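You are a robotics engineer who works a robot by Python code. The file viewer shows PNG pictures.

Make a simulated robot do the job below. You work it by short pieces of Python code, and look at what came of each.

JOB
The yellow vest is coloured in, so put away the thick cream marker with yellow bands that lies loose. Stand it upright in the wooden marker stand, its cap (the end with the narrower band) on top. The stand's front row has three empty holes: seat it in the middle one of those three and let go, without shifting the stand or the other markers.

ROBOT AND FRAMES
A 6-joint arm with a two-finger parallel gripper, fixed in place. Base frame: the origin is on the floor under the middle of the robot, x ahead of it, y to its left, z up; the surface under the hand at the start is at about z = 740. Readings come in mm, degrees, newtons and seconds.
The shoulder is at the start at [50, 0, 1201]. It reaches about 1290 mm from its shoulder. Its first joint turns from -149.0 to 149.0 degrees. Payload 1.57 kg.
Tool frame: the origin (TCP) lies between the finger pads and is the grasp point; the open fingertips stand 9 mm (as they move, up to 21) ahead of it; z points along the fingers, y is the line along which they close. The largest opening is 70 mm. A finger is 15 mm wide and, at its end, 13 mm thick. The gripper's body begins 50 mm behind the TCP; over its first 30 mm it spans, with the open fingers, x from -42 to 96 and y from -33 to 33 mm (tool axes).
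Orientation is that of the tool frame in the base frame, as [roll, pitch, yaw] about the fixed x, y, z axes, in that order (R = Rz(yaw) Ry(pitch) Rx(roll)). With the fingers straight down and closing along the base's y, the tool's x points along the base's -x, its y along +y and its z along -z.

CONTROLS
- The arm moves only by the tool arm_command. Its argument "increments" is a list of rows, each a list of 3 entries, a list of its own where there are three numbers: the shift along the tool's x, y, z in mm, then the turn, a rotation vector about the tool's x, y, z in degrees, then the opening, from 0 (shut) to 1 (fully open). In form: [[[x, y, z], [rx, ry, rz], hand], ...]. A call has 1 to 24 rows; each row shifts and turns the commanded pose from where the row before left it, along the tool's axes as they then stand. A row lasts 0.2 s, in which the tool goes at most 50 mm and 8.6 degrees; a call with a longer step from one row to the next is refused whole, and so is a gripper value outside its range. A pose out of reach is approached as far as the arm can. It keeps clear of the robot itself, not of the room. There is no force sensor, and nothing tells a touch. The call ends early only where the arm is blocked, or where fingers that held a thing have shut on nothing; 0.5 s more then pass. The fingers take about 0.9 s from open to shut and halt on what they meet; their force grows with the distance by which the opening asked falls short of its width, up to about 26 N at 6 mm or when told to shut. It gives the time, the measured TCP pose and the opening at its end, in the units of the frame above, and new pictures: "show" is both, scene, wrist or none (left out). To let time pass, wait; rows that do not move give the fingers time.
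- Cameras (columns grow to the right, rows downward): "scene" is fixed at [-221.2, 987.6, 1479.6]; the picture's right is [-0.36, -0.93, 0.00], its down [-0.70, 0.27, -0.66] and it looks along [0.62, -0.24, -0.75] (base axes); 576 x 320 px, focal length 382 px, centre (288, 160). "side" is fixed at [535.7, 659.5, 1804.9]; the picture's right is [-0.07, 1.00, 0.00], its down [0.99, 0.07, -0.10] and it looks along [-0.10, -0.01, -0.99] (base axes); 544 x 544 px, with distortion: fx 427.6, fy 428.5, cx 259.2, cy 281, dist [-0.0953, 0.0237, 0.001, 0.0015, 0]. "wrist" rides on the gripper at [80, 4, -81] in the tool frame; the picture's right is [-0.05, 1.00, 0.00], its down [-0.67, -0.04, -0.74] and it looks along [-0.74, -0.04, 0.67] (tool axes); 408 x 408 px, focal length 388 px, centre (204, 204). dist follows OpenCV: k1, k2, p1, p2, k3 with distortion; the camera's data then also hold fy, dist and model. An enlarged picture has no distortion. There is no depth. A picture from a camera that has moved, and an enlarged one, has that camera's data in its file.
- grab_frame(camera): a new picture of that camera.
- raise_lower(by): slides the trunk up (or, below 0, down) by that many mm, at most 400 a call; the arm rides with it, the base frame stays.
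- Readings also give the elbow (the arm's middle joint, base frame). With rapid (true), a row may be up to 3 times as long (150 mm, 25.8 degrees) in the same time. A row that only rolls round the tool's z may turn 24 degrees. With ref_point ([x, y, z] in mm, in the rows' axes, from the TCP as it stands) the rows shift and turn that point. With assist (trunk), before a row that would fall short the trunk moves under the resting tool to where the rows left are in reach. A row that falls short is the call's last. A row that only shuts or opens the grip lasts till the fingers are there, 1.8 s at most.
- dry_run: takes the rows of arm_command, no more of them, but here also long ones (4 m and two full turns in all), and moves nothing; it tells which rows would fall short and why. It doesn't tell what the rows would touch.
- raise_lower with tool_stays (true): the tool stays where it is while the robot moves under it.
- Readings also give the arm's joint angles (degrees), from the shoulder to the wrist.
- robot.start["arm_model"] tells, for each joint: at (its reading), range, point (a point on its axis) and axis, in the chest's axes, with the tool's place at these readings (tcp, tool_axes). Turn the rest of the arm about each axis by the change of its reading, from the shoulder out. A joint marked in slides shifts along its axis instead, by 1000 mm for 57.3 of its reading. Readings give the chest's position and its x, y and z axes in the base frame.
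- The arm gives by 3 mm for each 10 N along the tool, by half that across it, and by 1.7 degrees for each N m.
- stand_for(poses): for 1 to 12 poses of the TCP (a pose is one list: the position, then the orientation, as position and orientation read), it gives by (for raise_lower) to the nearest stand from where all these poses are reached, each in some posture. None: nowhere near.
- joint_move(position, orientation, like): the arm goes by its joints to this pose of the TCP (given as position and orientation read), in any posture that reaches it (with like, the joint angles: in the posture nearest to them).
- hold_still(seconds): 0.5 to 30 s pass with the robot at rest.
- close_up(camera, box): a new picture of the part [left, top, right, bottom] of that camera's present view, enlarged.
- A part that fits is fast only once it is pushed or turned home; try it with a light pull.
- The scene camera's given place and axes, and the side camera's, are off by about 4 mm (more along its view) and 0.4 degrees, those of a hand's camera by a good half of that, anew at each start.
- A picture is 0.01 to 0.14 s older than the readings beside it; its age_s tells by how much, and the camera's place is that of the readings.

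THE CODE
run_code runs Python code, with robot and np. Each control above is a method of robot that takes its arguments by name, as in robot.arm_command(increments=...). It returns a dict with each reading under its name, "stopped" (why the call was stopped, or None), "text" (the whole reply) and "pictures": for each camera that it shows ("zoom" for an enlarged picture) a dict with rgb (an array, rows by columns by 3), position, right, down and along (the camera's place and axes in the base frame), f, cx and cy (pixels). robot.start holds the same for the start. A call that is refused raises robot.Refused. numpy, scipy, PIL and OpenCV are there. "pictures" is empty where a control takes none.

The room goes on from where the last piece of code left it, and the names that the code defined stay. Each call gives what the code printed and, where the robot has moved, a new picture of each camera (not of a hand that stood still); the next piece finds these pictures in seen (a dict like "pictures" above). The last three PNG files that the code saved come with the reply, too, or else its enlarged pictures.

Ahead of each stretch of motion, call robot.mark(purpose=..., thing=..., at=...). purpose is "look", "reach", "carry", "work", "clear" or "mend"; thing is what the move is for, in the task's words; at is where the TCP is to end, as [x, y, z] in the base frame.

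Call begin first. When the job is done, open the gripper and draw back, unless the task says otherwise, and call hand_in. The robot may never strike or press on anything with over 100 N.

Request:
begin()

```text
The code runs in /workdir/runs/start0.
time: 0.0
position: [292.1, 646.3, 1014.5]
orientation: [180.0, 0.0, -180.0]
opening: 69.7
joint angles: [-69.4, 0.0, 6.0, 6.0, 0.0, -90.0, 69.4]
elbow: [255.5, 555.3, 1201.8]
trunk travel left (down, up): [-696.0, 274.0]
chest position: [0.1, 0.9, 1200.3]
chest axes: [[1.0, 0.0, 0.0], [0.0, 1.0, -0.0001], [0.0, 0.0001, 1.0]]
at 0 s; pictures: scene, wrist, side
```

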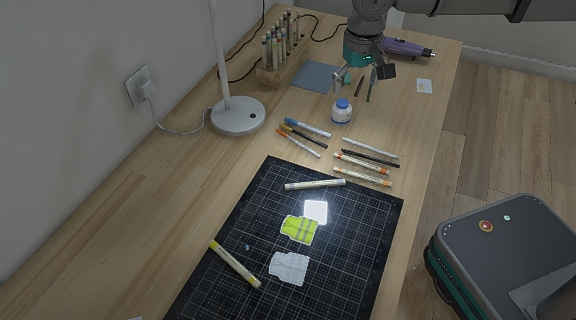

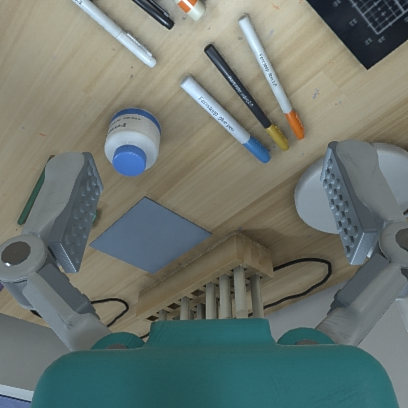

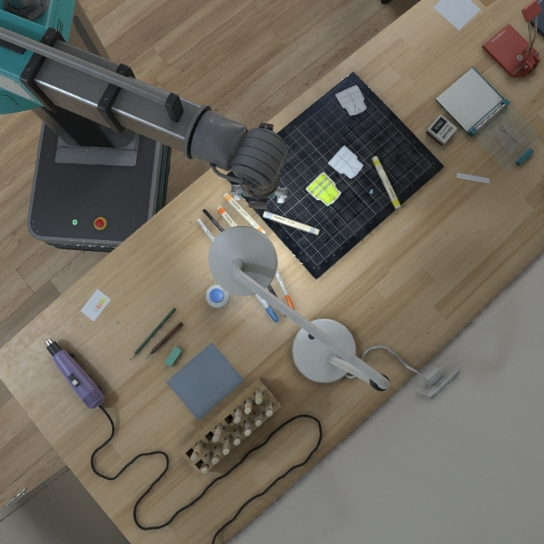

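```python
from PIL import Image
import json
print({k:v for k,v in robot.start.items() if k not in('pictures',)})
def sv(p,n): Image.fromarray(p['rgb']).save(n)
def cu(cam,box,n):
    r=robot.close_up(camera=cam,box=box); p=r['pictures']['zoom']; sv(p,n); print(n,p['rgb'].shape,{k:v for k,v in p.items() if k!='rgb'}); return p
z1=cu('side',[250,130,420,300],'a.png')
z2=cu('side',[175,365,295,485],'b.png')
z3=cu('scene',[190,160,370,300],'c.png')
```

```text
{'stopped': None, 'text': 'time: 0.0\nposition: [292.1, 646.3, 1014.5]\norientation: [180.0, 0.0, -180.0]\nopening: 69.7\njoint angles: [-69.4, 0.0, 6.0, 6.0, 0.0, -90.0, 69.4]\nelbow: [255.5, 555.3, 1201.8]\ntrunk travel left (down, up): [-696.0, 274.0]\nchest position: [0.1, 0.9, 1200.3]\nchest axes: [[1.0, 0.0, 0.0], [0.0, 1.0, -0.0001], [0.0, 0.0001, 1.0]]', 'time': 0.0, 'position': [292.1, 646.3, 1014.5], 'orientation': [180.0, 0.0, -180.0], 'opening': 69.7, 'joint angles': [-69.4, 0.0, 6.0, 6.0, 0.0, -90.0, 69.4], 'elbow': [255.5, 555.3, 1201.8], 'trunk travel left (down, up)': [-696.0, 274.0], 'chest position': [0.1, 0.9, 1200.3], 'chest axes': [[1.0, 0.0, 0.0], [0.0, 1.0, -0.0001], [0.0, 0.0001, 1.0]], 'arm_model': {'at': [-69.44, 0.0, 6.03, 6.03, 0.0, -90.0, 69.44], 'range': [[-147.0, 147.0], [0.0, 0.0], [0.0, 18.0], [0.0, 18.0], [-164.0, 164.0], [-115.0, 115.0], [-172.0, 172.0]], 'point': [[50.0, -0.1, -109.8], [50.0, -0.1, 0.2], [213.4, 435.5, 0.2], [257.3, 552.7, 0.2], [257.3, 552.7, 0.2], [292.5, 646.3, 0.2], [292.5, 646.3, -64.8]], 'axis': [[0.0, 0.0001, -1.0], [0.0, 0.0, 0.0], [0.3512, 0.9363, 0.0001], [0.3512, 0.9363, 0.0001], [0.3512, 0.9363, 0.0001], [0.9363, -0.3512, 0.0], [0.0, 0.0001, -1.0]], 'slides': [False, False, True, True, False, False, False], 'tcp': [292.5, 646.4, -185.9], 'tool_axes': [[-1.0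, -0.0001, 0.0], [-0.0001, 1.0, 0.0001], [0.0, 0.0001, -1.0]]}}
a.png (544, 544, 3) {'position': array([ 535.7,  659.5, 1804.9]), 'right': array([-0.0712,  0.9975,  0.    ]), 'down': array([ 0.992 ,  0.0708, -0.1041]), 'along': array([-0.1039, -0.0074, -0.9946]), 'f': 1337.0, 'cx': 29.3, 'cy': 483.7, 'age_s': 0.074}
b.png (544, 544, 3) {'position': array([ 535.7,  659.5, 1804.9]), 'right': array([-0.0712,  0.9975,  0.    ]), 'down': array([ 0.992 ,  0.0708, -0.1041]), 'along': array([-0.1039, -0.0074, -0.9946]), 'f': 1869.7, 'cx': 381.4, 'cy': -368.0, 'age_s': 0.074}
c.png (320, 576, 3) {'position': array([-221.2,  987.6, 1479.6]), 'right': array([-0.3569, -0.9342,  0.    ]), 'down': array([-0.7017,  0.2681, -0.6601]), 'along': array([ 0.6167, -0.2356, -0.7512]), 'f': 872.9, 'cx': 306.3, 'cy': 0.0, 'age_s': 0.062}
at 0 s; pictures: a.png, b.png, c.png
```

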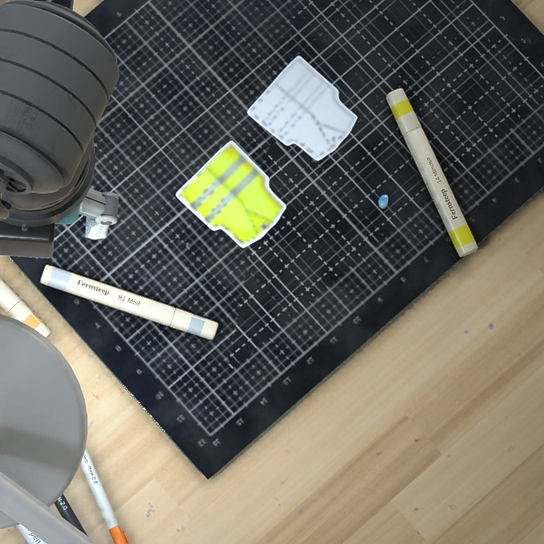

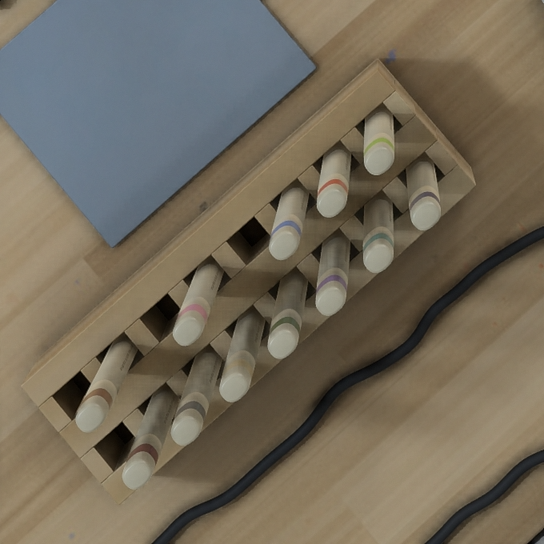

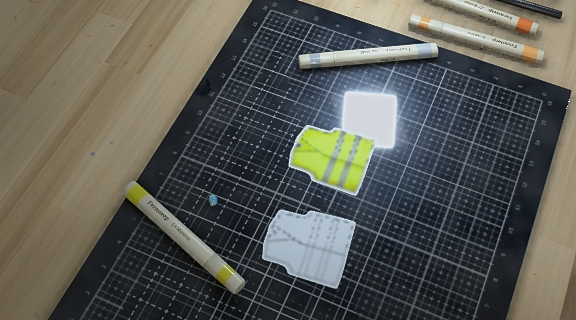

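```python
z4=cu('side',[350,145,422,217],'a.png')
z5=cu('scene',[245,0,335,100],'b.png')
z6=cu('scene',[195,235,275,295],'c.png')
```

```text
a.png (544, 544, 3) {'position': array([ 535.7,  659.5, 1804.9]), 'right': array([-0.0712,  0.9975,  0.    ]), 'down': array([ 0.992 ,  0.0708, -0.1041]), 'along': array([-0.1039, -0.0074, -0.9946]), 'f': 3096.6, 'cx': -661.1, 'cy': 1007.8, 'age_s': 0.074}
b.png (320, 576, 3) {'position': array([-221.2,  987.6, 1479.6]), 'right': array([-0.3569, -0.9342,  0.    ]), 'down': array([-0.7017,  0.2681, -0.6601]), 'along': array([ 0.6167, -0.2356, -0.7512]), 'f': 1222.0, 'cx': 281.6, 'cy': 512.0, 'age_s': 0.062}
c.png (320, 576, 3) {'position': array([-221.2,  987.6, 1479.6]), 'right': array([-0.3569, -0.9342,  0.    ]), 'down': array([-0.7017,  0.2681, -0.6601]), 'along': array([ 0.6167, -0.2356, -0.7512]), 'f': 2036.7, 'cx': 570.7, 'cy': -400.0, 'age_s': 0.062}
at 0 s; pictures: a.png, b.png, c.png
```

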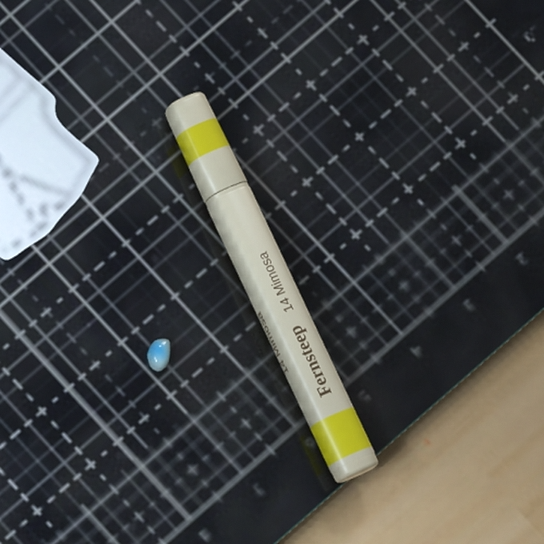

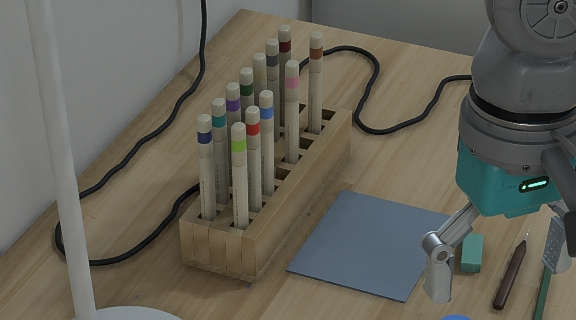

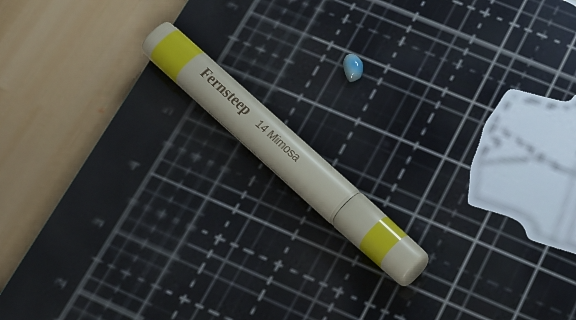

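```python
def ray(p,u,v):
    d=np.array(p['along'])+np.array(p['right'])*(u-p['cx'])/p['f']+np.array(p['down'])*(v-p['cy'])/p['f']
    return np.array(p['position'],float),d/np.linalg.norm(d)
def onz(p,u,v,z):
    o,d=ray(p,u,v); return o+d*(z-o[2])/d[2]
def tri(*obs):
    A=np.zeros((3,3));b=np.zeros(3)
    rs=[ray(*o) for o in obs]
    for o,d in rs:
        M=np.eye(3)-np.outer(d,d);A+=M;b+=M@o
    x=np.linalg.solve(A,b)
    return x.round(1),[round(float(np.linalg.norm(np.cross(x-o,d))),1) for o,d in rs]
def proj(p,X):
    d=np.array(X,float)-p['position']; z=d@p['along']
    return np.array([p['cx']+p['f']*(d@p['right'])/z,p['cy']+p['f']*(d@p['down'])/z])
np.set_printoptions(suppress=True,precision=2)
print('cap',tri((z4,185,99),(z6,416,272)))
print('end',tri((z4,356,472),(z6,155,33)))
print('seam',tri((z4,225,191),(z6,347,209)))
print('blue',tri((z4,159,354),(z6,352,67)))
for z in(748,752): print(onz(z4,185,99,z),onz(z4,356,472,z),onz(z6,416,272,z),onz(z6,155,33,z))
tops={'lime':((378,160),(239,126)),'red':((331,203),(253,110)),'blue':((284,247),(266,94)),'pink':((187,333),(292,64)),'brown':((90,418),(317,35)),'navy':((425,216),(204,118)),'teal':((378,259),(219,102)),'dred':((136,475),(284,29))}
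for k,(a,b) in tops.items(): print(k,tri((z2,*a),(z5,*b)))
z7=cu('side',[180,415,240,475],'a.png')
z8=cu('scene',[250,25,320,95],'b.png')
z9=cu('wrist',[120,210,290,330],'c.png')
```

```text
cap (array([ 85.6, 928.1, 755.9]), [2.8, 2.8])
end (array([215.6, 993.9, 756.2]), [3.7, 3.7])
seam (array([118. , 944.2, 755.5]), [3.4, 3.4])
blue (array([176.6, 924.9, 750.5]), [3.4, 3.4])
[ 81.29 927.41 748.  ] [212.19 992.81 748.  ] [ 90.08 930.08 748.  ] [222.23 997.51 748.  ]
[ 83.01 926.4  752.  ] [213.41 991.55 752.  ] [ 88.38 930.4  752.  ] [219.8  997.45 752.  ]
lime (array([694.2, 673.3, 894.3]), [4.5, 4.5])
red (array([715.8, 652.4, 893.7]), [4.4, 4.4])
blue (array([737.7, 631.7, 893.4]), [4.5, 4.5])
pink (array([780.6, 589.3, 892.7]), [4.8, 4.8])
brown (array([822.1, 547.1, 893.6]), [4.8, 4.8])
navy (array([718.7, 697.5, 893.6]), [4.6, 4.6])
teal (array([740. , 676.4, 893.3]), [4.3, 4.3])
dred (array([846.9, 571.2, 892.1]), [5.4, 5.4])
a.png (544, 544, 3) {'position': array([ 535.7,  659.5, 1804.9]), 'right': array([-0.07,  1.  ,  0.  ]), 'down': array([ 0.99,  0.07, -0.1 ]), 'along': array([-0.1 , -0.01, -0.99]), 'f': 3696.4, 'cx': 706.6, 'cy': -1166.2, 'age_s': 0.074}
b.png (320, 576, 3) {'position': array([-221.2,  987.6, 1479.6]), 'right': array([-0.36, -0.93,  0.  ]), 'down': array([-0.7 ,  0.27, -0.66]), 'along': array([ 0.62, -0.24, -0.75]), 'f': 1745.7, 'cx': 301.7, 'cy': 617.1, 'age_s': 0.062}
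c.png (408, 408, 3) {'position': array([ 212.1,  649.5, 1095.5]), 'right': array([ 0.05,  1.  , -0.  ]), 'down': array([ 0.67, -0.03,  0.75]), 'along': array([ 0.74, -0.04, -0.67]), 'f': 930.1, 'cx': 201.6, 'cy': 45.6, 'age_s': 0.019}
at 0 s; pictures: a.png, b.png, c.png
```

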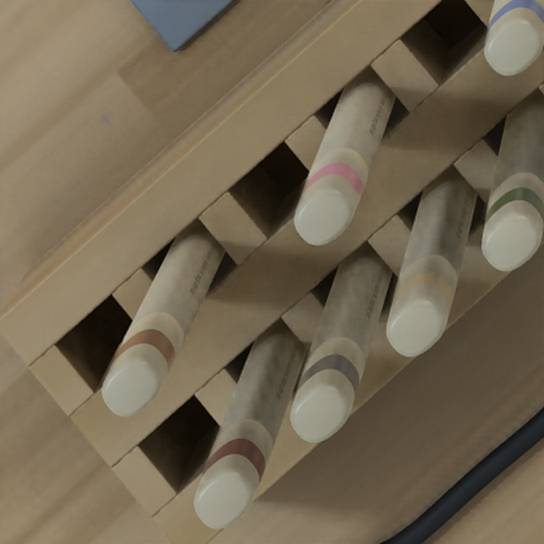

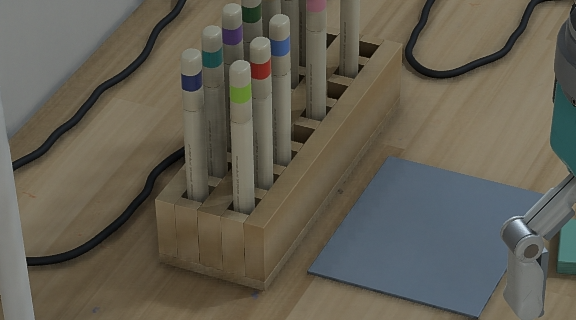

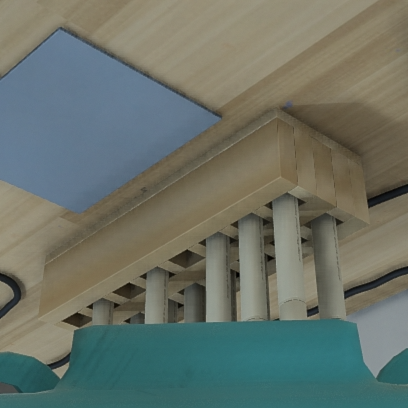

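```python
f1=cu('scene',[325,45,400,100],'a.png')
f2=cu('wrist',[0,140,150,290],'b.png')
f3=cu('wrist',[280,130,408,280],'c.png')
```

```text
a.png (320, 576, 3) {'position': array([-221.2,  987.6, 1479.6]), 'right': array([-0.36, -0.93,  0.  ]), 'down': array([-0.7 ,  0.27, -0.66]), 'along': array([ 0.62, -0.24, -0.75]), 'f': 2221.8, 'cx': -145.5, 'cy': 669.1, 'age_s': 0.062}
b.png (408, 408, 3) {'position': array([ 212.1,  649.5, 1095.5]), 'right': array([ 0.05,  1.  , -0.  ]), 'down': array([ 0.67, -0.03,  0.75]), 'along': array([ 0.74, -0.04, -0.67]), 'f': 1054.1, 'cx': 554.9, 'cy': 174.1, 'age_s': 0.019}
c.png (408, 408, 3) {'position': array([ 212.1,  649.5, 1095.5]), 'right': array([ 0.05,  1.  , -0.  ]), 'down': array([ 0.67, -0.03,  0.75]), 'along': array([ 0.74, -0.04, -0.67]), 'f': 1054.1, 'cx': -146.9, 'cy': 201.3, 'age_s': 0.019}
at 0 s; pictures: a.png, b.png, c.png
```

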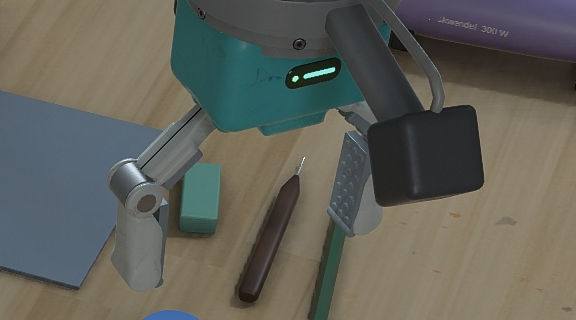

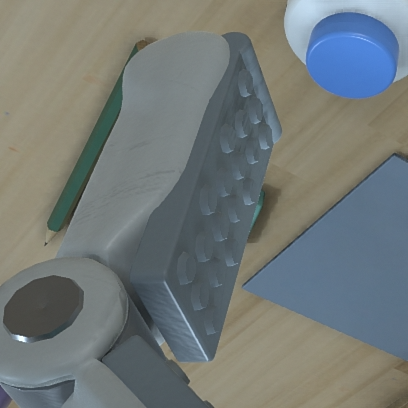

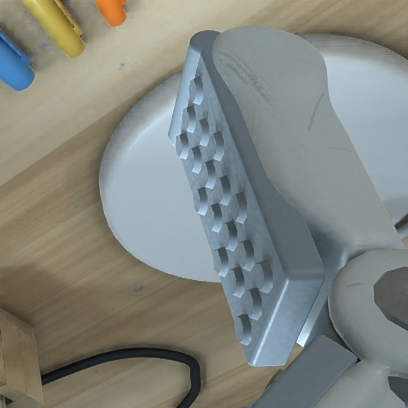

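```python
l1=cu('scene',[150,0,440,160],'a.png')
l2=cu('side',[190,200,400,410],'b.png')
l3=cu('side',[130,80,310,260],'c.png')
```

```text
a.png (320, 576, 3) {'position': array([-221.2,  987.6, 1479.6]), 'right': array([-0.36, -0.93,  0.  ]), 'down': array([-0.7 ,  0.27, -0.66]), 'along': array([ 0.62, -0.24, -0.75]), 'f': 758.5, 'cx': 274.1, 'cy': 317.8, 'age_s': 0.062}
b.png (544, 544, 3) {'position': array([ 535.7,  659.5, 1804.9]), 'right': array([-0.07,  1.  ,  0.  ]), 'down': array([ 0.99,  0.07, -0.1 ]), 'along': array([-0.1 , -0.01, -0.99]), 'f': 1091.2, 'cx': 178.7, 'cy': 209.6, 'age_s': 0.074}
c.png (544, 544, 3) {'position': array([ 535.7,  659.5, 1804.9]), 'right': array([-0.07,  1.  ,  0.  ]), 'down': array([ 0.99,  0.07, -0.1 ]), 'along': array([-0.1 , -0.01, -0.99]), 'f': 1249.4, 'cx': 391.3, 'cy': 605.1, 'age_s': 0.074}
at 0 s; pictures: a.png, b.png, c.png
```

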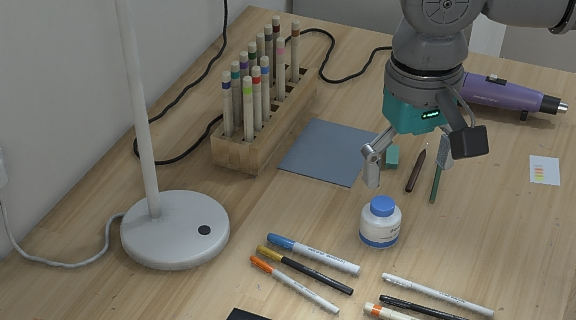

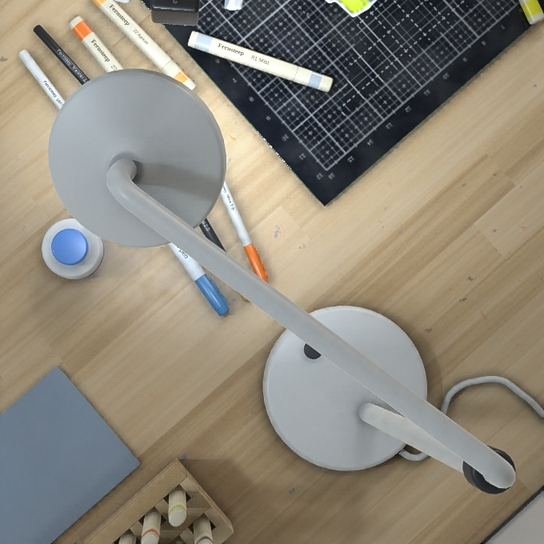

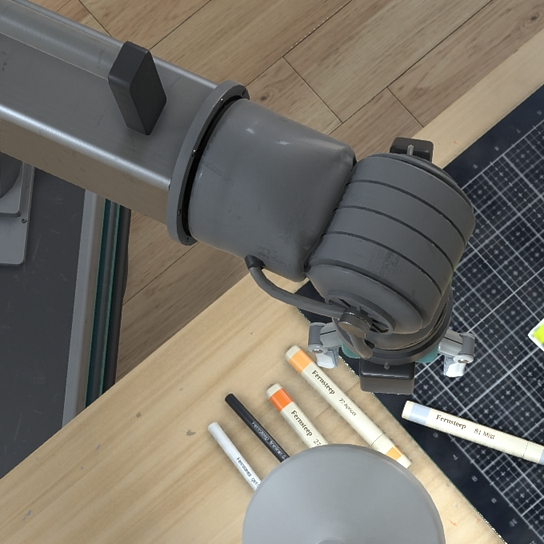

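```python
pb=tri((l2,368,412),(l1,154,215));print('post base',pb)
for z in (1100,1150,1200,1250,1300,1350): print(z,onz(l2,489,470,z),'head',onz(l2,137,158,z),np.linalg.norm(onz(l2,49,158,z)-onz(l2,226,158,z)), proj(robot.start['pictures']['scene'],onz(l2,137,158,z)))
W0=robot.start['pictures']['wrist']
print({k:(v.tolist() if hasattr(v,'tolist') else v) for k,v in W0.items() if k!='rgb'})
# common points in three cameras
print('sq corner A', tri((z2,316,66),(z8,308,272)), tri((z2,316,66),(z9,221,117)), tri((z8,308,272),(z9,221,117)))
print('sq corner B', tri((z2,114,245),(z8,390,156)), tri((z2,114,245),(z9,77,213)))
print('stand top front right', tri((z2,378,74),(z8,263,229)), tri((z2,378,74),(z9,281,176)))
print('stand top front left', tri((z2,22,385),(z8,402,43)), tri((z2,22,385),(z9,38,317)))
print('stain', tri((z2,391,56),(z8,255,294)), tri((z2,391,56),(z9,288,105)))
print('bottle', tri((l2,69,246),(l1,382,203)), tri((l2,69,246),(W0,129,163)))
from scipy.spatial.transform import Rotation as Rot
def RR(o): return Rot.from_euler('xyz',o,degrees=True).as_matrix()
P0=np.array(robot.start['position']);R0=RR(robot.start['orientation'])
def toolx(p,u,v,x,P=P0,R=R0):
    o,d=ray(p,u,v);o=R.T@(o-P);d=R.T@d
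    return o+d*(x-o[0])/d[0]
for n,uv in dict(padtip=(247,34),tipmid=(190,32),o1=(140,50),o2=(123,85),o3=(120,112),o4=(60,250),padback=(165,280),pivot=(43,305),pivotedge=(128,300)).items(): print(n,toolx(f2,*uv,7.5))
for n,uv in dict(padtip=(192,35),tipmid=(250,27),o1=(305,42),o2=(326,75),o3=(330,105),o4=(400,245),padback=(286,278)).items(): print(n,toolx(f3,*uv,7.5))
print(toolx(f2,283,135,-7.5),toolx(f2,212,362,-7.5),toolx(f3,168,135,-7.5),toolx(f3,250,366,-7.5))
```

```text
post base (array([607.1, 848.4, 763.7]), [5.6, 5.6])
1100 [ 613.54  862.2  1100.  ] head [ 430.22  624.69 1100.  ] 115.53650063576303 [340.67   9.78]
1150 [ 608.02  847.82 1150.  ] head [ 437.71  627.16 1150.  ] 107.34126013102731 [340.49 -16.47]
1200 [ 602.5   833.44 1200.  ] head [ 445.19  629.63 1200.  ] 99.14601962629172 [340.29 -45.21]
1250 [ 596.98  819.07 1250.  ] head [ 452.67  632.1  1250.  ] 90.950779121556 [340.07 -76.83]
1300 [ 591.46  804.69 1300.  ] head [ 460.15  634.57 1300.  ] 82.7555386168204 [ 339.83 -111.76]
1350 [ 585.94  790.31 1350.  ] head [ 467.63  637.04 1350.  ] 74.56029811208481 [ 339.56 -150.57]
{'position': [212.1, 649.5, 1095.5], 'right': [0.0526, 0.9986, -0.0002], 'down': [0.6658, -0.0349, 0.7454], 'along': [0.7443, -0.0393, -0.6667], 'f': 387.5, 'cx': 204.0, 'cy': 204.0, 'age_s': 0.019}
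sq corner A (array([671.8, 636.9, 743. ]), [4.7, 4.7]) (array([669.7, 635. , 745.4]), [2.4, 2.4]) (array([684.5, 637. , 734.1]), [0.0, 0.0])
sq corner B (array([776. , 532.9, 744.7]), [4.4, 4.4]) (array([774.1, 530.4, 746.3]), [1.5, 1.5])
stand top front right (array([667.4, 670.8, 790.1]), [4.1, 4.1]) (array([665.4, 669.3, 792.9]), [2.3, 2.3])
stand top front left (array([839.6, 497.8, 793.3]), [5.2, 5.2]) (array([838. , 495.4, 793. ]), [2.4, 2.4])
stain (array([663.4, 678.2, 742. ]), [4.7, 4.7]) (array([661.3, 676.2, 744.3]), [2.4, 2.4])
bottle (array([474.1, 558.5, 804.4]), [5.1, 5.1]) (array([472.4, 556.7, 802.7]), [2.9, 2.9])
padtip [  7.5  -33.74   5.68]
tipmid [  7.5  -40.13   6.4 ]
o1 [  7.5  -44.92   3.77]
o2 [  7.5  -45.26  -1.63]
o3 [  7.5  -44.46  -5.62]
o4 [  7.5  -45.04 -23.1 ]
padback [  7.5  -34.54 -26.81]
pivot [  7.5  -44.62 -29.07]
pivotedge [  7.5  -37.26 -28.82]
padtip [ 7.5  34.94  5.66]
tipmid [ 7.5  41.16  6.58]
o1 [ 7.5  46.08  3.82]
o2 [ 7.5  46.7  -1.34]
o3 [ 7.5  45.81 -5.67]
o4 [  7.5   46.5  -23.31]
padback [  7.5   35.99 -26.47]
[ -7.5  -33.43   5.05] [ -7.5  -35.11 -25.79] [-7.5  35.03  5.95] [ -7.5   36.59 -25.53]
at 0 s; pictures: none, as the robot has not moved
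```

```python
import cv2
def crop(p,box,s,n,grid=10,pts=()):
    l,t,r,b=box
    im=cv2.resize(p['rgb'][t:b,l:r],None,fx=s,fy=s,interpolation=cv2.INTER_CUBIC).astype(float)
    lo,hi=np.percentile(im,[0.5,99.8]); im=np.clip((im-lo)/(hi-lo)*255,0,255).astype(np.uint8).copy()
    for u in range((l//grid+1)*grid,r,grid):
        x=int((u-l)*s); cv2.line(im,(x,0),(x,6),(255,0,0),1)
        if u%(2*grid)==0: cv2.putText(im,str(u),(x-12,18),0,0.38,(255,0,0),1)
    for v in range((t//grid+1)*grid,b,grid):
        y=int((v-t)*s); cv2.line(im,(0,y),(6,y),(255,0,0),1)
        if v%(2*grid)==0: cv2.putText(im,str(v),(8,y+4),0,0.38,(255,0,0),1)
    for q in pts: cv2.circle(im,(int(round((q[0]-l)*s)),int(round((q[1]-t)*s))),2,(0,255,255) if len(q)<3 else q[2],-1)
    Image.fromarray(im).save(n)
crop(z7,(190,110,390,270),4,'a.png')
crop(z4,(140,80,290,230),5,'b.png')
crop(z4,(270,360,410,500),5,'c.png')
S0=robot.start['pictures']['scene']
m=onz(z3,369,120,743);o,d=ray(z3,369,120);d=d*[1,1,-1]
for z in(1100,1150,1200,1250):print(m+d*(z-743)/d[2])
```

```text
[ 421.23  642.29 1100.  ]
[ 450.61  626.51 1150.  ]
[ 479.98  610.72 1200.  ]
[ 509.35  594.93 1250.  ]
at 0 s; pictures: a.png, b.png, c.png
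```

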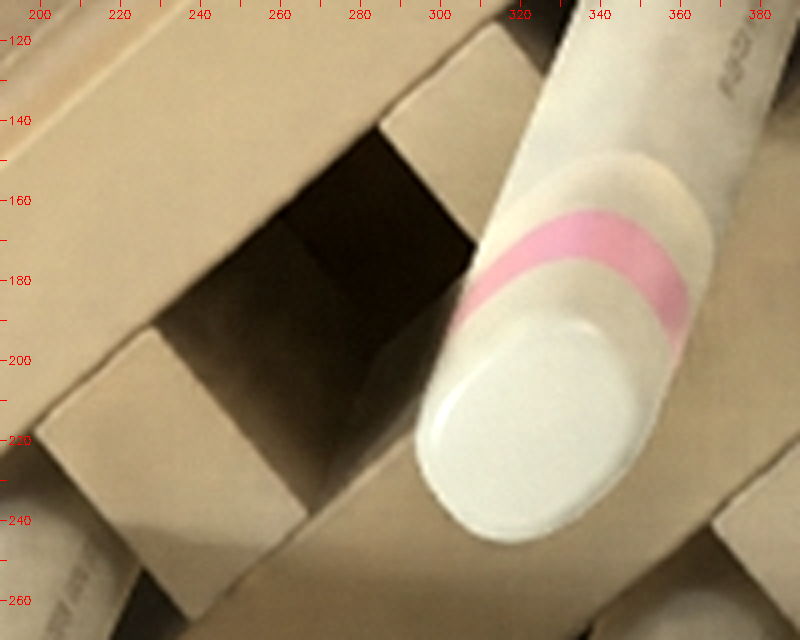

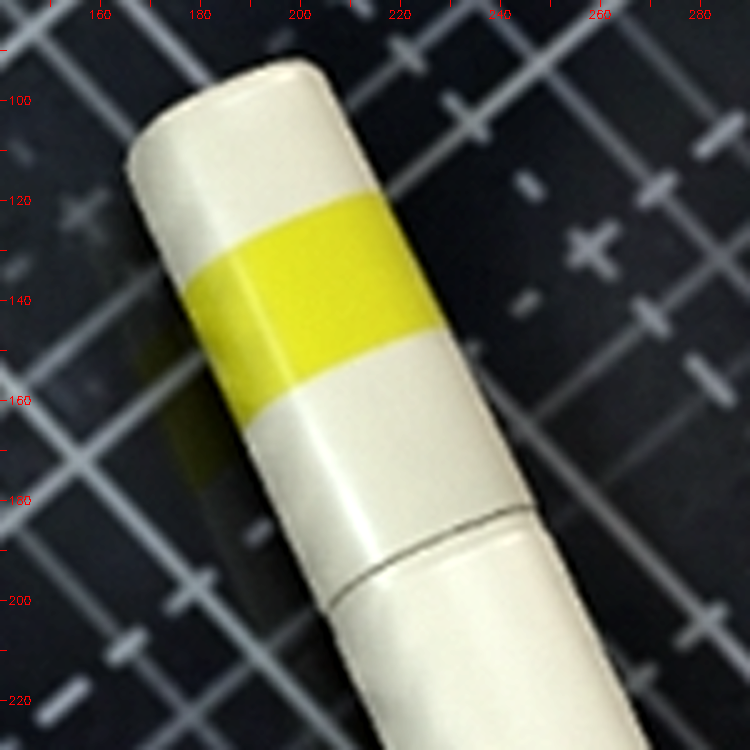

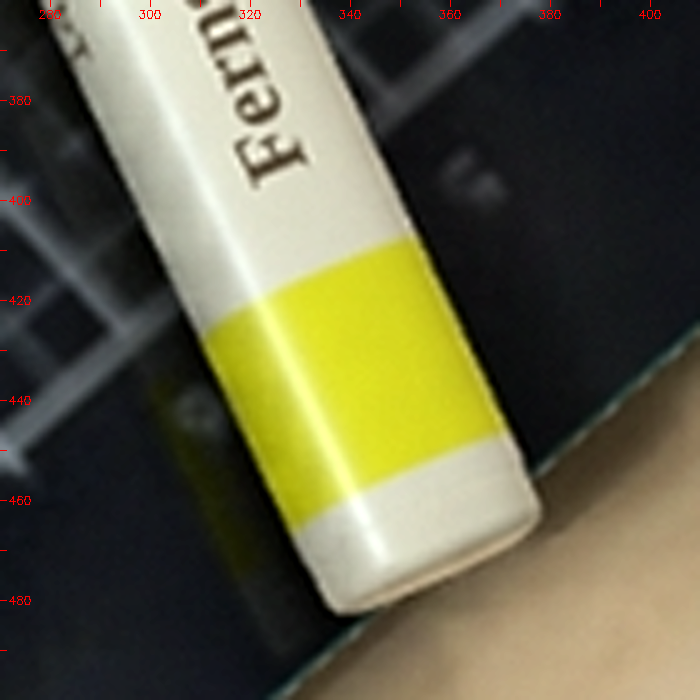

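```python
from scipy.spatial.transform import Slerp
def unit(v): v=np.array(v,float); return v/np.linalg.norm(v)
Z=np.array([0,0,1.])
phi=np.radians(15)
cap=np.array([85.,928.,749]);bot=np.array([215.6,993.9,749]);a=unit(cap-bot)
def Rpick(a):
    x=a*np.cos(phi)-Z*np.sin(phi);z=-Z*np.cos(phi)-a*np.sin(phi);return np.c_[x,np.cross(z,x),z]
def Rplace(n):
    z=n*np.cos(phi)-Z*np.sin(phi);x=n*np.sin(phi)+Z*np.cos(phi);return np.c_[x,np.cross(z,x),z]
def eul(R): return Rot.from_matrix(R).as_euler('xyz',degrees=True)
def rows_from(P,R,poses):
    out=[]
    for p,r,h in poses:
        out.append([(R.T@(p-P)).tolist(),Rot.from_matrix(R.T@r).as_rotvec(degrees=True).tolist(),float(h)]);P,R=p,r
    return out
Rg=Rpick(a);G=cap-18*a;Pg=G-18*Rg[:,2];Ph=Pg-55*Rg[:,2]
n=unit([.704,.710,0]);Rp=Rplace(n);Pp=np.array([801,568,876.])-18*Rp[:,2]
print(Ph,eul(Rg),Pp,eul(Rp))
print(robot.dry_run(increments=rows_from(P0,R0,[(Ph,Rg,.5),(Pg,Rg,.5),(Pg+[0,0,100],Rg,.5),(Pp+[0,0,70]-60*n,Rp,.5),(Pp+[0,0,70],Rp,.5),(Pp,Rp,.5)]))['text'])
for ps in ([[*Ph,*eul(Rg)],[*Pg,*eul(Rg)]],[[*Pp,*eul(Rp)],[*(Pp+[0,0,70]),*eul(Rp)]]):
    print(robot.stand_for(poses=[[float(x) for x in p] for p in ps])['text'])
```

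```text
[ 84.2  927.6  819.51] [-180.     15.   -153.22] [788.76 555.65 880.66] [180.   -75.    45.24]
would fall short: row 1, 2, 3, 4, 5, 6 (row 1: the arm can't take that pose from this posture; short by 398.0 mm and 30.0 degrees; no clear posture reaches the last pose from here; with assist the robot looks for a place from which the rows are in reach)
by: None
by: None
at 0 s; pictures: scene, wrist, side
```

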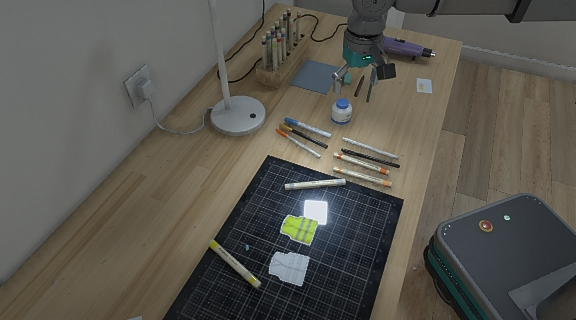

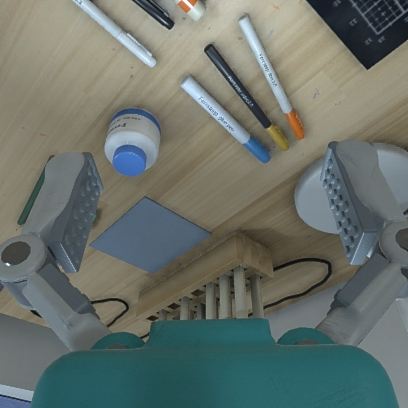

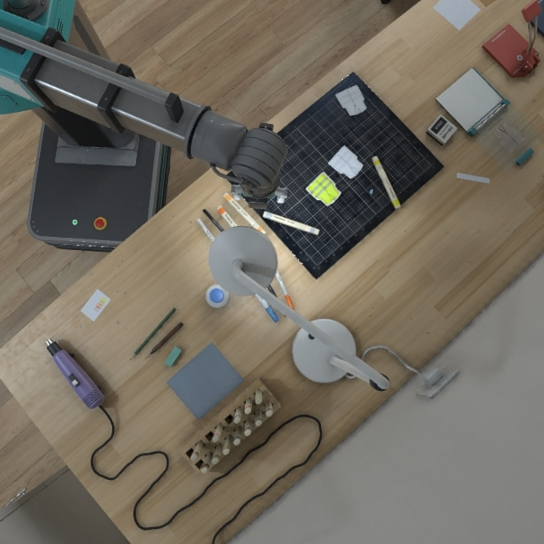

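```python
for dz in(-5,-20,-40,-60,-80,-120,-200,20,40,60,100):
    print(dz,robot.dry_run(increments=rows_from(P0,R0,[(P0+[0,0,dz],R0,1)]))['text'])
Pl=Ph.copy();Pl[2]=P0[2]
print(robot.dry_run(increments=rows_from(P0,R0,[(Pl,Rg,1)]))['text'])
print(robot.dry_run(increments=[[[0,0,10],[0,0,0],1]]*24)['text'])
for ps in ([[*Ph,*eul(Rg)]],[[*Pg,*eul(Rg)]],[[*Pp,*eul(Rp)]],[[*(Pp+[0,0,70]),*eul(Rp)]],[[*Pp,*eul(Rp)],[*(Pp+[0,0,30]),*eul(Rp)]]):
    print(robot.stand_for(poses=[[float(x) for x in p] for p in ps])['text'])
```

```text
-5 would fall short: row 1 (row 1: the arm can't take that pose from this posture; short by 5.0 mm and 0.0 degrees; no clear posture reaches the last pose from here; with assist the robot looks for a place from which the rows are in reach)
-20 would fall short: row 1 (row 1: the arm can't take that pose from this posture; short by 20.0 mm and 0.0 degrees; no clear posture reaches the last pose from here; with assist the robot looks for a place from which the rows are in reach)
-40 would fall short: row 1 (row 1: the arm can't take that pose from this posture; short by 39.0 mm and 0.0 degrees; no clear posture reaches the last pose from here; with assist the robot looks for a place from which the rows are in reach)
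-60 would fall short: row 1 (row 1: the arm can't take that pose from this posture; short by 59.0 mm and 0.0 degrees; no clear posture reaches the last pose from here; with assist the robot looks for a place from which the rows are in reach)
-80 would fall short: row 1 (row 1: the arm can't take that pose from this posture; short by 79.0 mm and 0.0 degrees; no clear posture reaches the last pose from here; with assist the robot looks for a place from which the rows are in reach)
-120 would fall short: row 1 (row 1: the arm can't take that pose from this posture; short by 119.0 mm and 0.0 degrees; no clear posture reaches the last pose from here; with assist the robot looks for a place from which the rows are in reach)
-200 would fall short: row 1 (row 1: the arm can't take that pose from this posture; short by 199.0 mm and 0.0 degrees; the last pose is in reach with the trunk moved by -200.0 mm; with assist the robot looks for a place from which the rows are in reach)
20 would fall short: row 1 (row 1: the arm can't take that pose from this posture; short by 20.0 mm and 0.0 degrees; no clear posture reaches the last pose from here; with assist the robot looks for a place from which the rows are in reach)
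40 would fall short: row 1 (row 1: the arm can't take that pose from this posture; short by 41.0 mm and 0.0 degrees; no clear posture reaches the last pose from here; with assist the robot looks for a place from which the rows are in reach)
60 would fall short: row 1 (row 1: the arm can't take that pose from this posture; short by 61.0 mm and 0.0 degrees; no clear posture reaches the last pose from here; with assist the robot looks for a place from which the rows are in reach)
100 would fall short: row 1 (row 1: the arm can't take that pose from this posture; short by 101.0 mm and 0.0 degrees; the last pose is in reach with the trunk moved by 100.0 mm; with assist the robot looks for a place from which the rows are in reach)
would fall short: row 1 (row 1: the arm can't take that pose from this posture; short by 153.0 mm and 13.0 degrees; no clear posture reaches the last pose from here; it does with the tool turned by [-7.0, 13.0, 0.0] degrees about the base axes; with assist the robot looks for a place from which the rows are in reach)
would fall short: row 1, 2, 3, 4, 5, 6, 7, 8, 9, 10, 11, 12, 13, 14, 15, 16, 17, 18, 19, 20, 21, 22, 23, 24 (row 1: the arm can't take that pose from this posture; short by 10.0 mm and 0.0 degrees; no clear posture reaches the last pose from here; with assist the robot looks for a place from which the rows are in reach)
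by: -200.0
by: None
by: None
by: -200.0
by: None
at 0 s; pictures: scene, wrist, side
```

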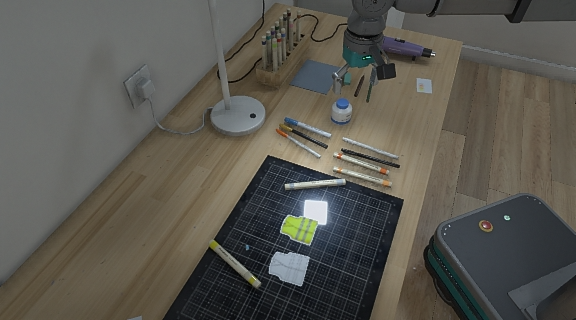

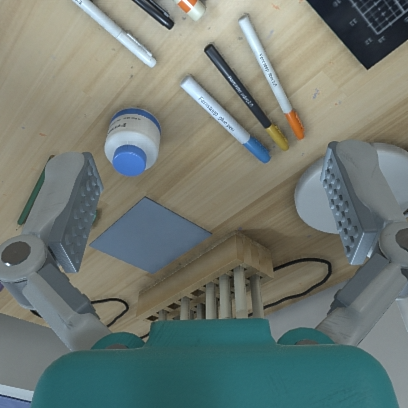

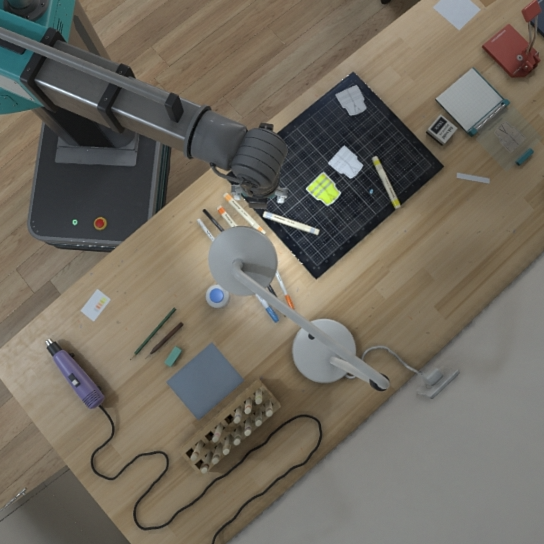

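```python
LW=186.1
def ik(P,R):
    W=P-LW*R[:,2];yaw=np.arctan2(W[1]-0.8,W[0]-50.1);rad=np.hypot(W[1]-0.8,W[0]-50.1)
    e=np.array([np.cos(yaw),np.sin(yaw),0]);l=np.cross(Z,e);z=R[:,2]
    j5=-np.degrees(np.arccos(z@e));j4=np.degrees(np.arctan2(z@l,-z[2]))
    Rb=Rot.from_rotvec(e*np.radians(j4)).as_matrix()@Rot.from_rotvec(-l*np.radians(j5+90)).as_matrix()@np.c_[-e,l,-Z]
    M=Rb.T@R;j6=np.degrees(np.arctan2(M[1,0],M[0,0]))
    return np.array([-np.degrees(yaw),rad,W[2],j4,j5,j6])
def fk(q):
    yaw=-np.radians(q[0]);e=np.array([np.cos(yaw),np.sin(yaw),0]);l=np.cross(Z,e)
    R=Rot.from_rotvec(e*np.radians(q[3])).as_matrix()@Rot.from_rotvec(-l*np.radians(q[4]+90)).as_matrix()@np.c_[-e,l,-Z]@Rot.from_euler('z',q[5],degrees=True).as_matrix()
    return np.array([50.1,.8,q[2]])+q[1]*e+LW*R[:,2],R
print(ik(P0,R0),ik(Pg,Rg),ik(Pp,Rp))
def ease(N): t=np.arange(1,N+1)/N; return (1-np.cos(np.pi*t))/2
def level_path(P,R,P1,R1,h0,h1,N):
    W=P-LW*R[:,2];W1=P1-LW*R1[:,2];W1[2]=W[2];sl=Slerp([0,1],Rot.from_matrix([R,R1]));out=[]
    for s in ease(N):
        r=sl(min(s,1)).as_matrix();out.append((W+(W1-W)*s+LW*r[:,2],r,h0+(h1-h0)*s))
    return out
path=level_path(P0,R0,Pg,Rg,1,0.48,13)
rows=rows_from(P0,R0,path)
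print(path[-1][0],max(np.linalg.norm(r[0]) for r in rows),robot.dry_run(increments=rows)['text'])
```

```text
[ -69.45  689.37 1200.6     0.    -90.     69.45] [-89.76 911.52 946.15 -13.43 -83.25  63.78] [-34.91 746.43 928.82  33.79 -18.15 144.84]
[  96.91  934.01 1020.84] 41.9056224045375 every row is in reach
at 0 s; pictures: scene, wrist, side
```

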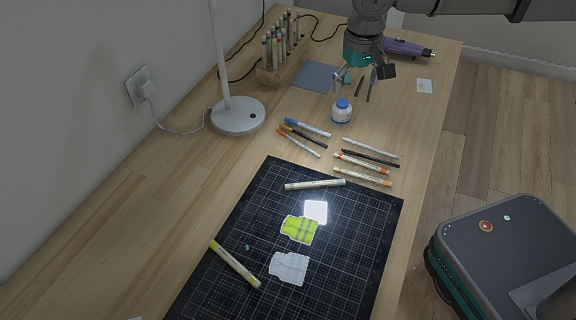

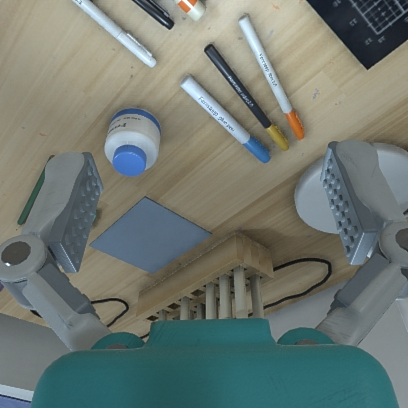

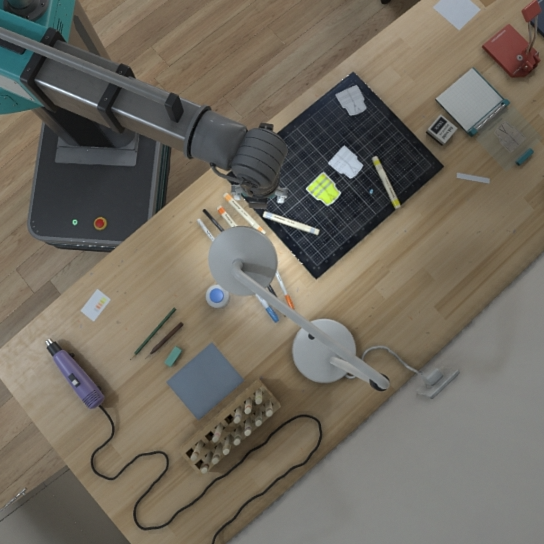

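```python
from scipy.optimize import least_squares
def shot(cam,box,pose=None):
    p=robot.close_up(camera=cam,box=box)['pictures']['zoom'];p['cam']=cam;p['pose']=pose;return p
for p in (z1,z2,z4,z7,l2,l3):p['cam']='side'
for p in (z3,z5,z6,z8,f1,l1):p['cam']='scene'
for p in (z9,f2,f3,W0):p['cam']='wrist';p['pose']=(P0,R0)
w0t=[shot('wrist',b,(P0,R0)) for b in ([0,0,220,220],[188,0,408,220],[60,130,280,350],[188,130,408,350],[130,260,210,340])]
side_t=[shot('side',b) for b in ([330,130,450,250],[270,170,390,290],[190,230,330,370],[160,330,300,470])]
def corr(p,x):
    B=np.c_[p['right'],p['down'],p['along']].astype(float)
    q=dict(p);q['position']=np.array(p['position'])+B@x[:3];B=B@Rot.from_rotvec(x[3:],degrees=True).as_matrix()
    q['right'],q['down'],q['along']=B.T;return q
CI={'side':0,'scene':1,'wrist':2}
obs={k:[(z2,*a_),(z5,*b_)] for k,(a_,b_) in tops.items()}
obs.update(cap=[(z4,184.5,100),(z6,416,272)],bot=[(z4,357,472),(z6,154,34)],blue2=[(z4,159,354),(z6,352,67)],
 sqA=[(z2,316,66),(z8,308,272),(z9,221,117)],sqB=[(z2,114,245),(z8,390,156),(z9,77,213)],
 sfr=[(z2,378,74),(z8,263,229),(z9,281,176)],sfl=[(z2,22,385),(z8,402,43),(z9,38,317)],stain=[(z2,391,56),(z8,255,294),(z9,288,105)],
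 bottle=[(l2,69,246),(l1,382,203),(W0,129,163)],matc=[(z1,209,479),(l1,235,308),(W0,367,70)])
def BA(obs,extra=None,verbose=True):
    ks=list(obs);X0=np.array([tri(*obs[k])[0] for k in ks])
    def res(v):
        c=v[:18].reshape(3,6);X=v[18:].reshape(-1,3);r=[c[0]/[3,3,5,.3,.3,.3],c[1]/[3,3,5,.3,.3,.3],c[2]/[1.7,1.7,2.8,.17,.17,.17]]
        for k,x in zip(ks,X):
            for p,u,w in obs[k]:
                r.append((proj(corr(p,c[CI[p['cam']]]),x)-[u,w])/max(0.8,0.3*p['f']/400))
        if extra:r.append(np.array(extra(dict(zip(ks,X)),c)))
        return np.concatenate(r)
    s=least_squares(res,np.r_[np.zeros(18),X0.ravel()],loss='soft_l1',f_scale=2)
    c=s.x[:18].reshape(3,6);X=dict(zip(ks,s.x[18:].reshape(-1,3)));sd=np.sqrt(np.diag(np.linalg.inv(s.jac.T@s.jac)))
    if verbose:
        print(c,sd[:18].reshape(3,6),s.cost)
        for i,k in enumerate(ks):print(k,X[k],sd[18+3*i:21+3*i],[np.round(proj(corr(p,c[CI[p['cam']]]),X[k])-[u,w],1).tolist() for p,u,w in obs[k]])
    return c,X
c,X=BA(obs)
```

```text
[[ 1.61  0.71  0.7  -0.09  0.15  0.03]
 [ 0.66  0.55 -0.24  0.02  0.12  0.28]
 [-0.37  0.18 -0.25  0.03  0.03 -0.04]] [[2.62 2.71 4.11 0.2  0.16 0.16]
 [2.44 2.55 4.03 0.15 0.16 0.18]
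 [1.59 1.59 2.51 0.16 0.15 0.15]] 7.842867264559416
lime [694.28 673.12 894.79] [3.8  2.07 3.38] [[0.1, 0.0], [0.1, 0.0]]
red [715.79 652.19 894.09] [3.93 2.11 3.44] [[-0.2, -0.1], [-0.1, -0.0]]
blue [737.65 631.47 893.78] [4.07 2.15 3.51] [[-0.2, -0.1], [-0.2, -0.0]]
pink [780.39 588.91 892.96] [4.36 2.26 3.65] [[0.0, 0.0], [0.0, 0.0]]
brown [821.78 546.65 893.76] [4.67 2.41 3.8 ] [[-0.1, -0.1], [-0.1, -0.0]]
navy [718.7  697.27 894.28] [3.93 2.1  3.41] [[0.3, 0.1], [0.2, 0.0]]
teal [739.99 676.18 893.97] [4.06 2.13 3.48] [[-0.3, -0.1], [-0.3, -0.0]]
dred [846.43 570.59 892.54] [4.83 2.4  3.84] [[0.7, 0.3], [0.7, 0.0]]
cap [ 86.91 929.84 754.72] [2.53 2.43 4.83] [[-1.0, -0.5], [-0.5, -0.0]]
bot [217.12 995.95 755.82] [2.74 2.63 4.44] [[1.8, 0.7], [0.9, 0.1]]
blue2 [177.86 926.49 750.03] [2.61 2.39 4.52] [[0.2, 0.1], [0.1, 0.0]]
sqA [672.   637.16 743.34] [4.06 2.18 4.11] [[0.3, 0.0], [0.0, -0.3], [-0.1, -0.1]]
sqB [776.   532.12 744.84] [4.7  2.53 4.33] [[-2.0, -0.4], [0.2, -0.7], [0.9, -0.2]]
sfr [667.48 671.42 791.18] [3.9  2.1  3.74] [[0.3, -0.4], [-1.3, -0.7], [-0.4, -0.2]]
sfl [839.66 497.35 792.26] [5.   2.64 4.14] [[0.4, 0.2], [0.0, 0.8], [-0.2, 0.3]]
stain [663.73 678.58 742.15] [4.   2.15 4.09] [[0.5, 0.0], [0.1, 0.2], [-0.2, 0.1]]
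bottle [473.91 558.79 802.14] [3.07 2.12 3.68] [[0.6, 0.2], [0.8, 0.6], [-0.2, 0.5]]
matc [413.56 797.55 747.34] [2.91 2.13 3.97] [[-1.2, -0.1], [-0.7, -0.1], [0.4, -0.1]]
at 0 s; pictures: 048_zoom.png, 049_zoom.png, 050_zoom.png
```

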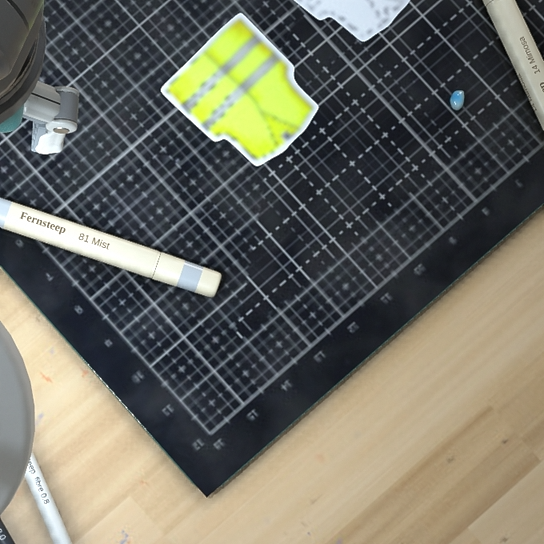

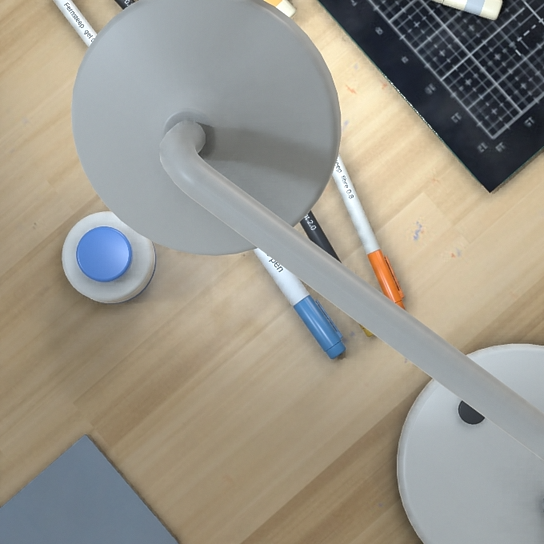

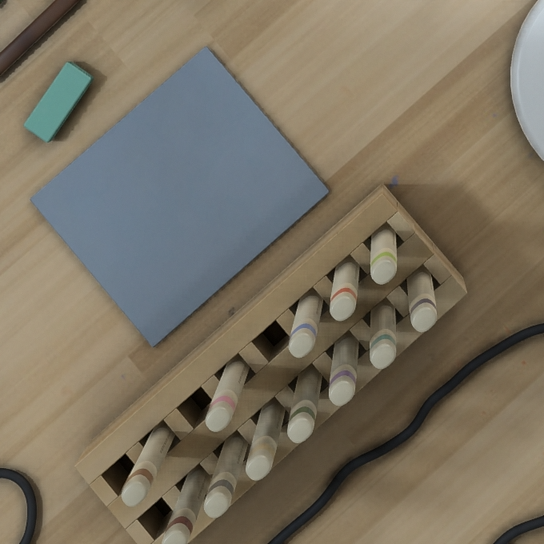

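```python
cap=np.array([86.,930.,751]);bot=np.array([216.6,996.,751]);a=unit(cap-bot)
Rg=Rpick(a);G=cap-18*a;Pg=G-18*Rg[:,2]
path=level_path(P0,R0,Pg,Rg,1,0.48,13)
def pose(r): return np.array(r['position']),RR(r['orientation'])
def full(cam,ps=None):
    p=robot.grab_frame(camera=cam)['pictures'][cam];p['cam']=cam;p['pose']=ps;return p
robot.mark(purpose='reach',thing='thick cream marker with yellow bands',at=Pg.round(1).tolist())
r1=robot.arm_command(increments=rows_from(P0,R0,path));print(r1['text'],path[-1][0],eul(Rg))
W1=full('wrist',pose(r1));w1t=[shot('wrist',b,pose(r1)) for b in ([100,0,300,200],[0,0,220,220],[188,0,408,220])]
if r1['stopped'] is None:
    r2=robot.raise_lower(by=-205);print(r2['text'])
    W2=full('wrist',pose(r2))
sv(W1,'a.png')
```

```text
time: 3.1
position: [98.5, 936.6, 1022.2]
orientation: [-179.9, 14.7, -153.2]
opening: 32.6
joint angles: [-89.7, 0.0, 12.5, 12.5, -13.3, -83.3, 63.6]
elbow: [53.2, 815.5, 1201.9]
joints allow a turn about the tool's z of: [100.0, -230.0]
trunk travel left (down, up): [-696.0, 274.0]
chest position: [0.9, -0.2, 1201.4]
chest axes: [[1.0, 0.0, 0.0001], [0.0, 1.0, -0.0001], [-0.0001, 0.0001, 1.0]] [  97.91  936.02 1020.84] [-180.     15.   -153.19]
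time: 6.0
position: [97.9, 936.8, 816.0]
orientation: [-179.9, 14.8, -153.2]
opening: 32.6
joint angles: [-89.7, 0.0, 12.5, 12.5, -13.3, -83.3, 63.6]
elbow: [56.6, 813.6, 998.3]
trunk travel left (down, up): [-491.0, 479.0]
chest position: [-0.7, 0.1, 995.0]
chest axes: [[1.0, 0.0, 0.0001], [0.0, 1.0, -0.0001], [-0.0001, 0.0001, 1.0]]
at 6 s; pictures: scene, wrist, side, a.png
```

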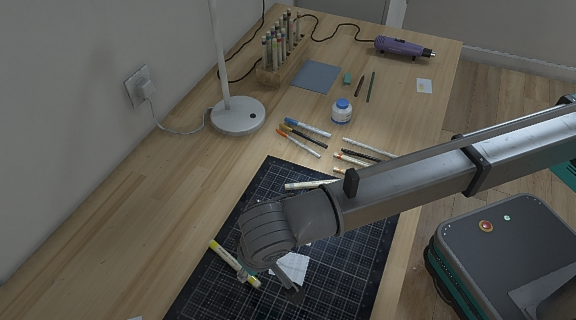

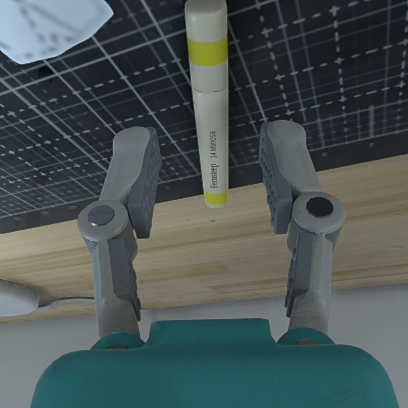

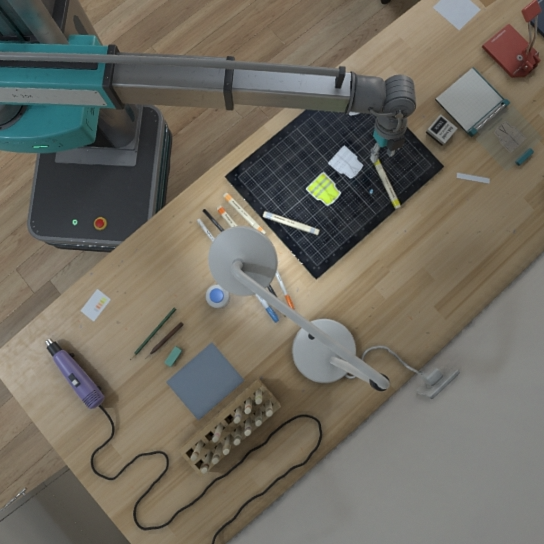

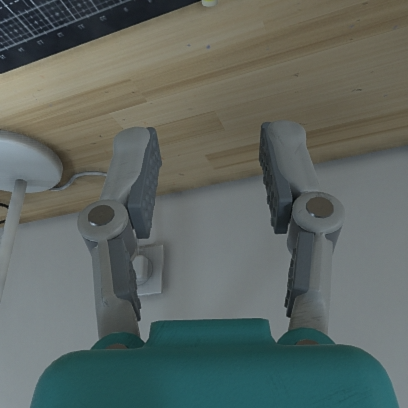

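```python
ps2=pose(r2)
h1=shot('wrist',[100,0,320,220],ps2);h2=shot('wrist',[70,110,210,250],ps2);h3=shot('wrist',[220,110,360,250],ps2)
hs=shot('side',[350,110,430,190])
def ortho(p,x0,x1,y0,y1,z,s):
    xs,ys=np.meshgrid(np.arange(x0,x1,1/s),np.arange(y1,y0,-1/s))
    d=np.stack([xs,ys,np.full_like(xs,z)],-1)-p['position'];w=d@p['along']
    u=p['cx']+p['f']*(d@p['right'])/w-.5;v=p['cy']+p['f']*(d@p['down'])/w-.5
    return cv2.remap(p['rgb'],u.astype('f4'),v.astype('f4'),cv2.INTER_CUBIC)
ims=[ortho(corr(p,c[CI[p['cam']]]),60,360,830,1080,745,2) for p in (side_t[0],W2,W1,z3)]
Image.fromarray(np.vstack([np.hstack(ims[:2]),np.hstack(ims[2:])])).save('a.png')
Image.fromarray(cv2.resize(np.hstack([h2['rgb'],h3['rgb']]),None,fx=1.5,fy=1.5,interpolation=cv2.INTER_CUBIC)).save('b.png');sv(hs,'c.png')
```

```text
at 6 s; pictures: a.png, b.png, c.png
```

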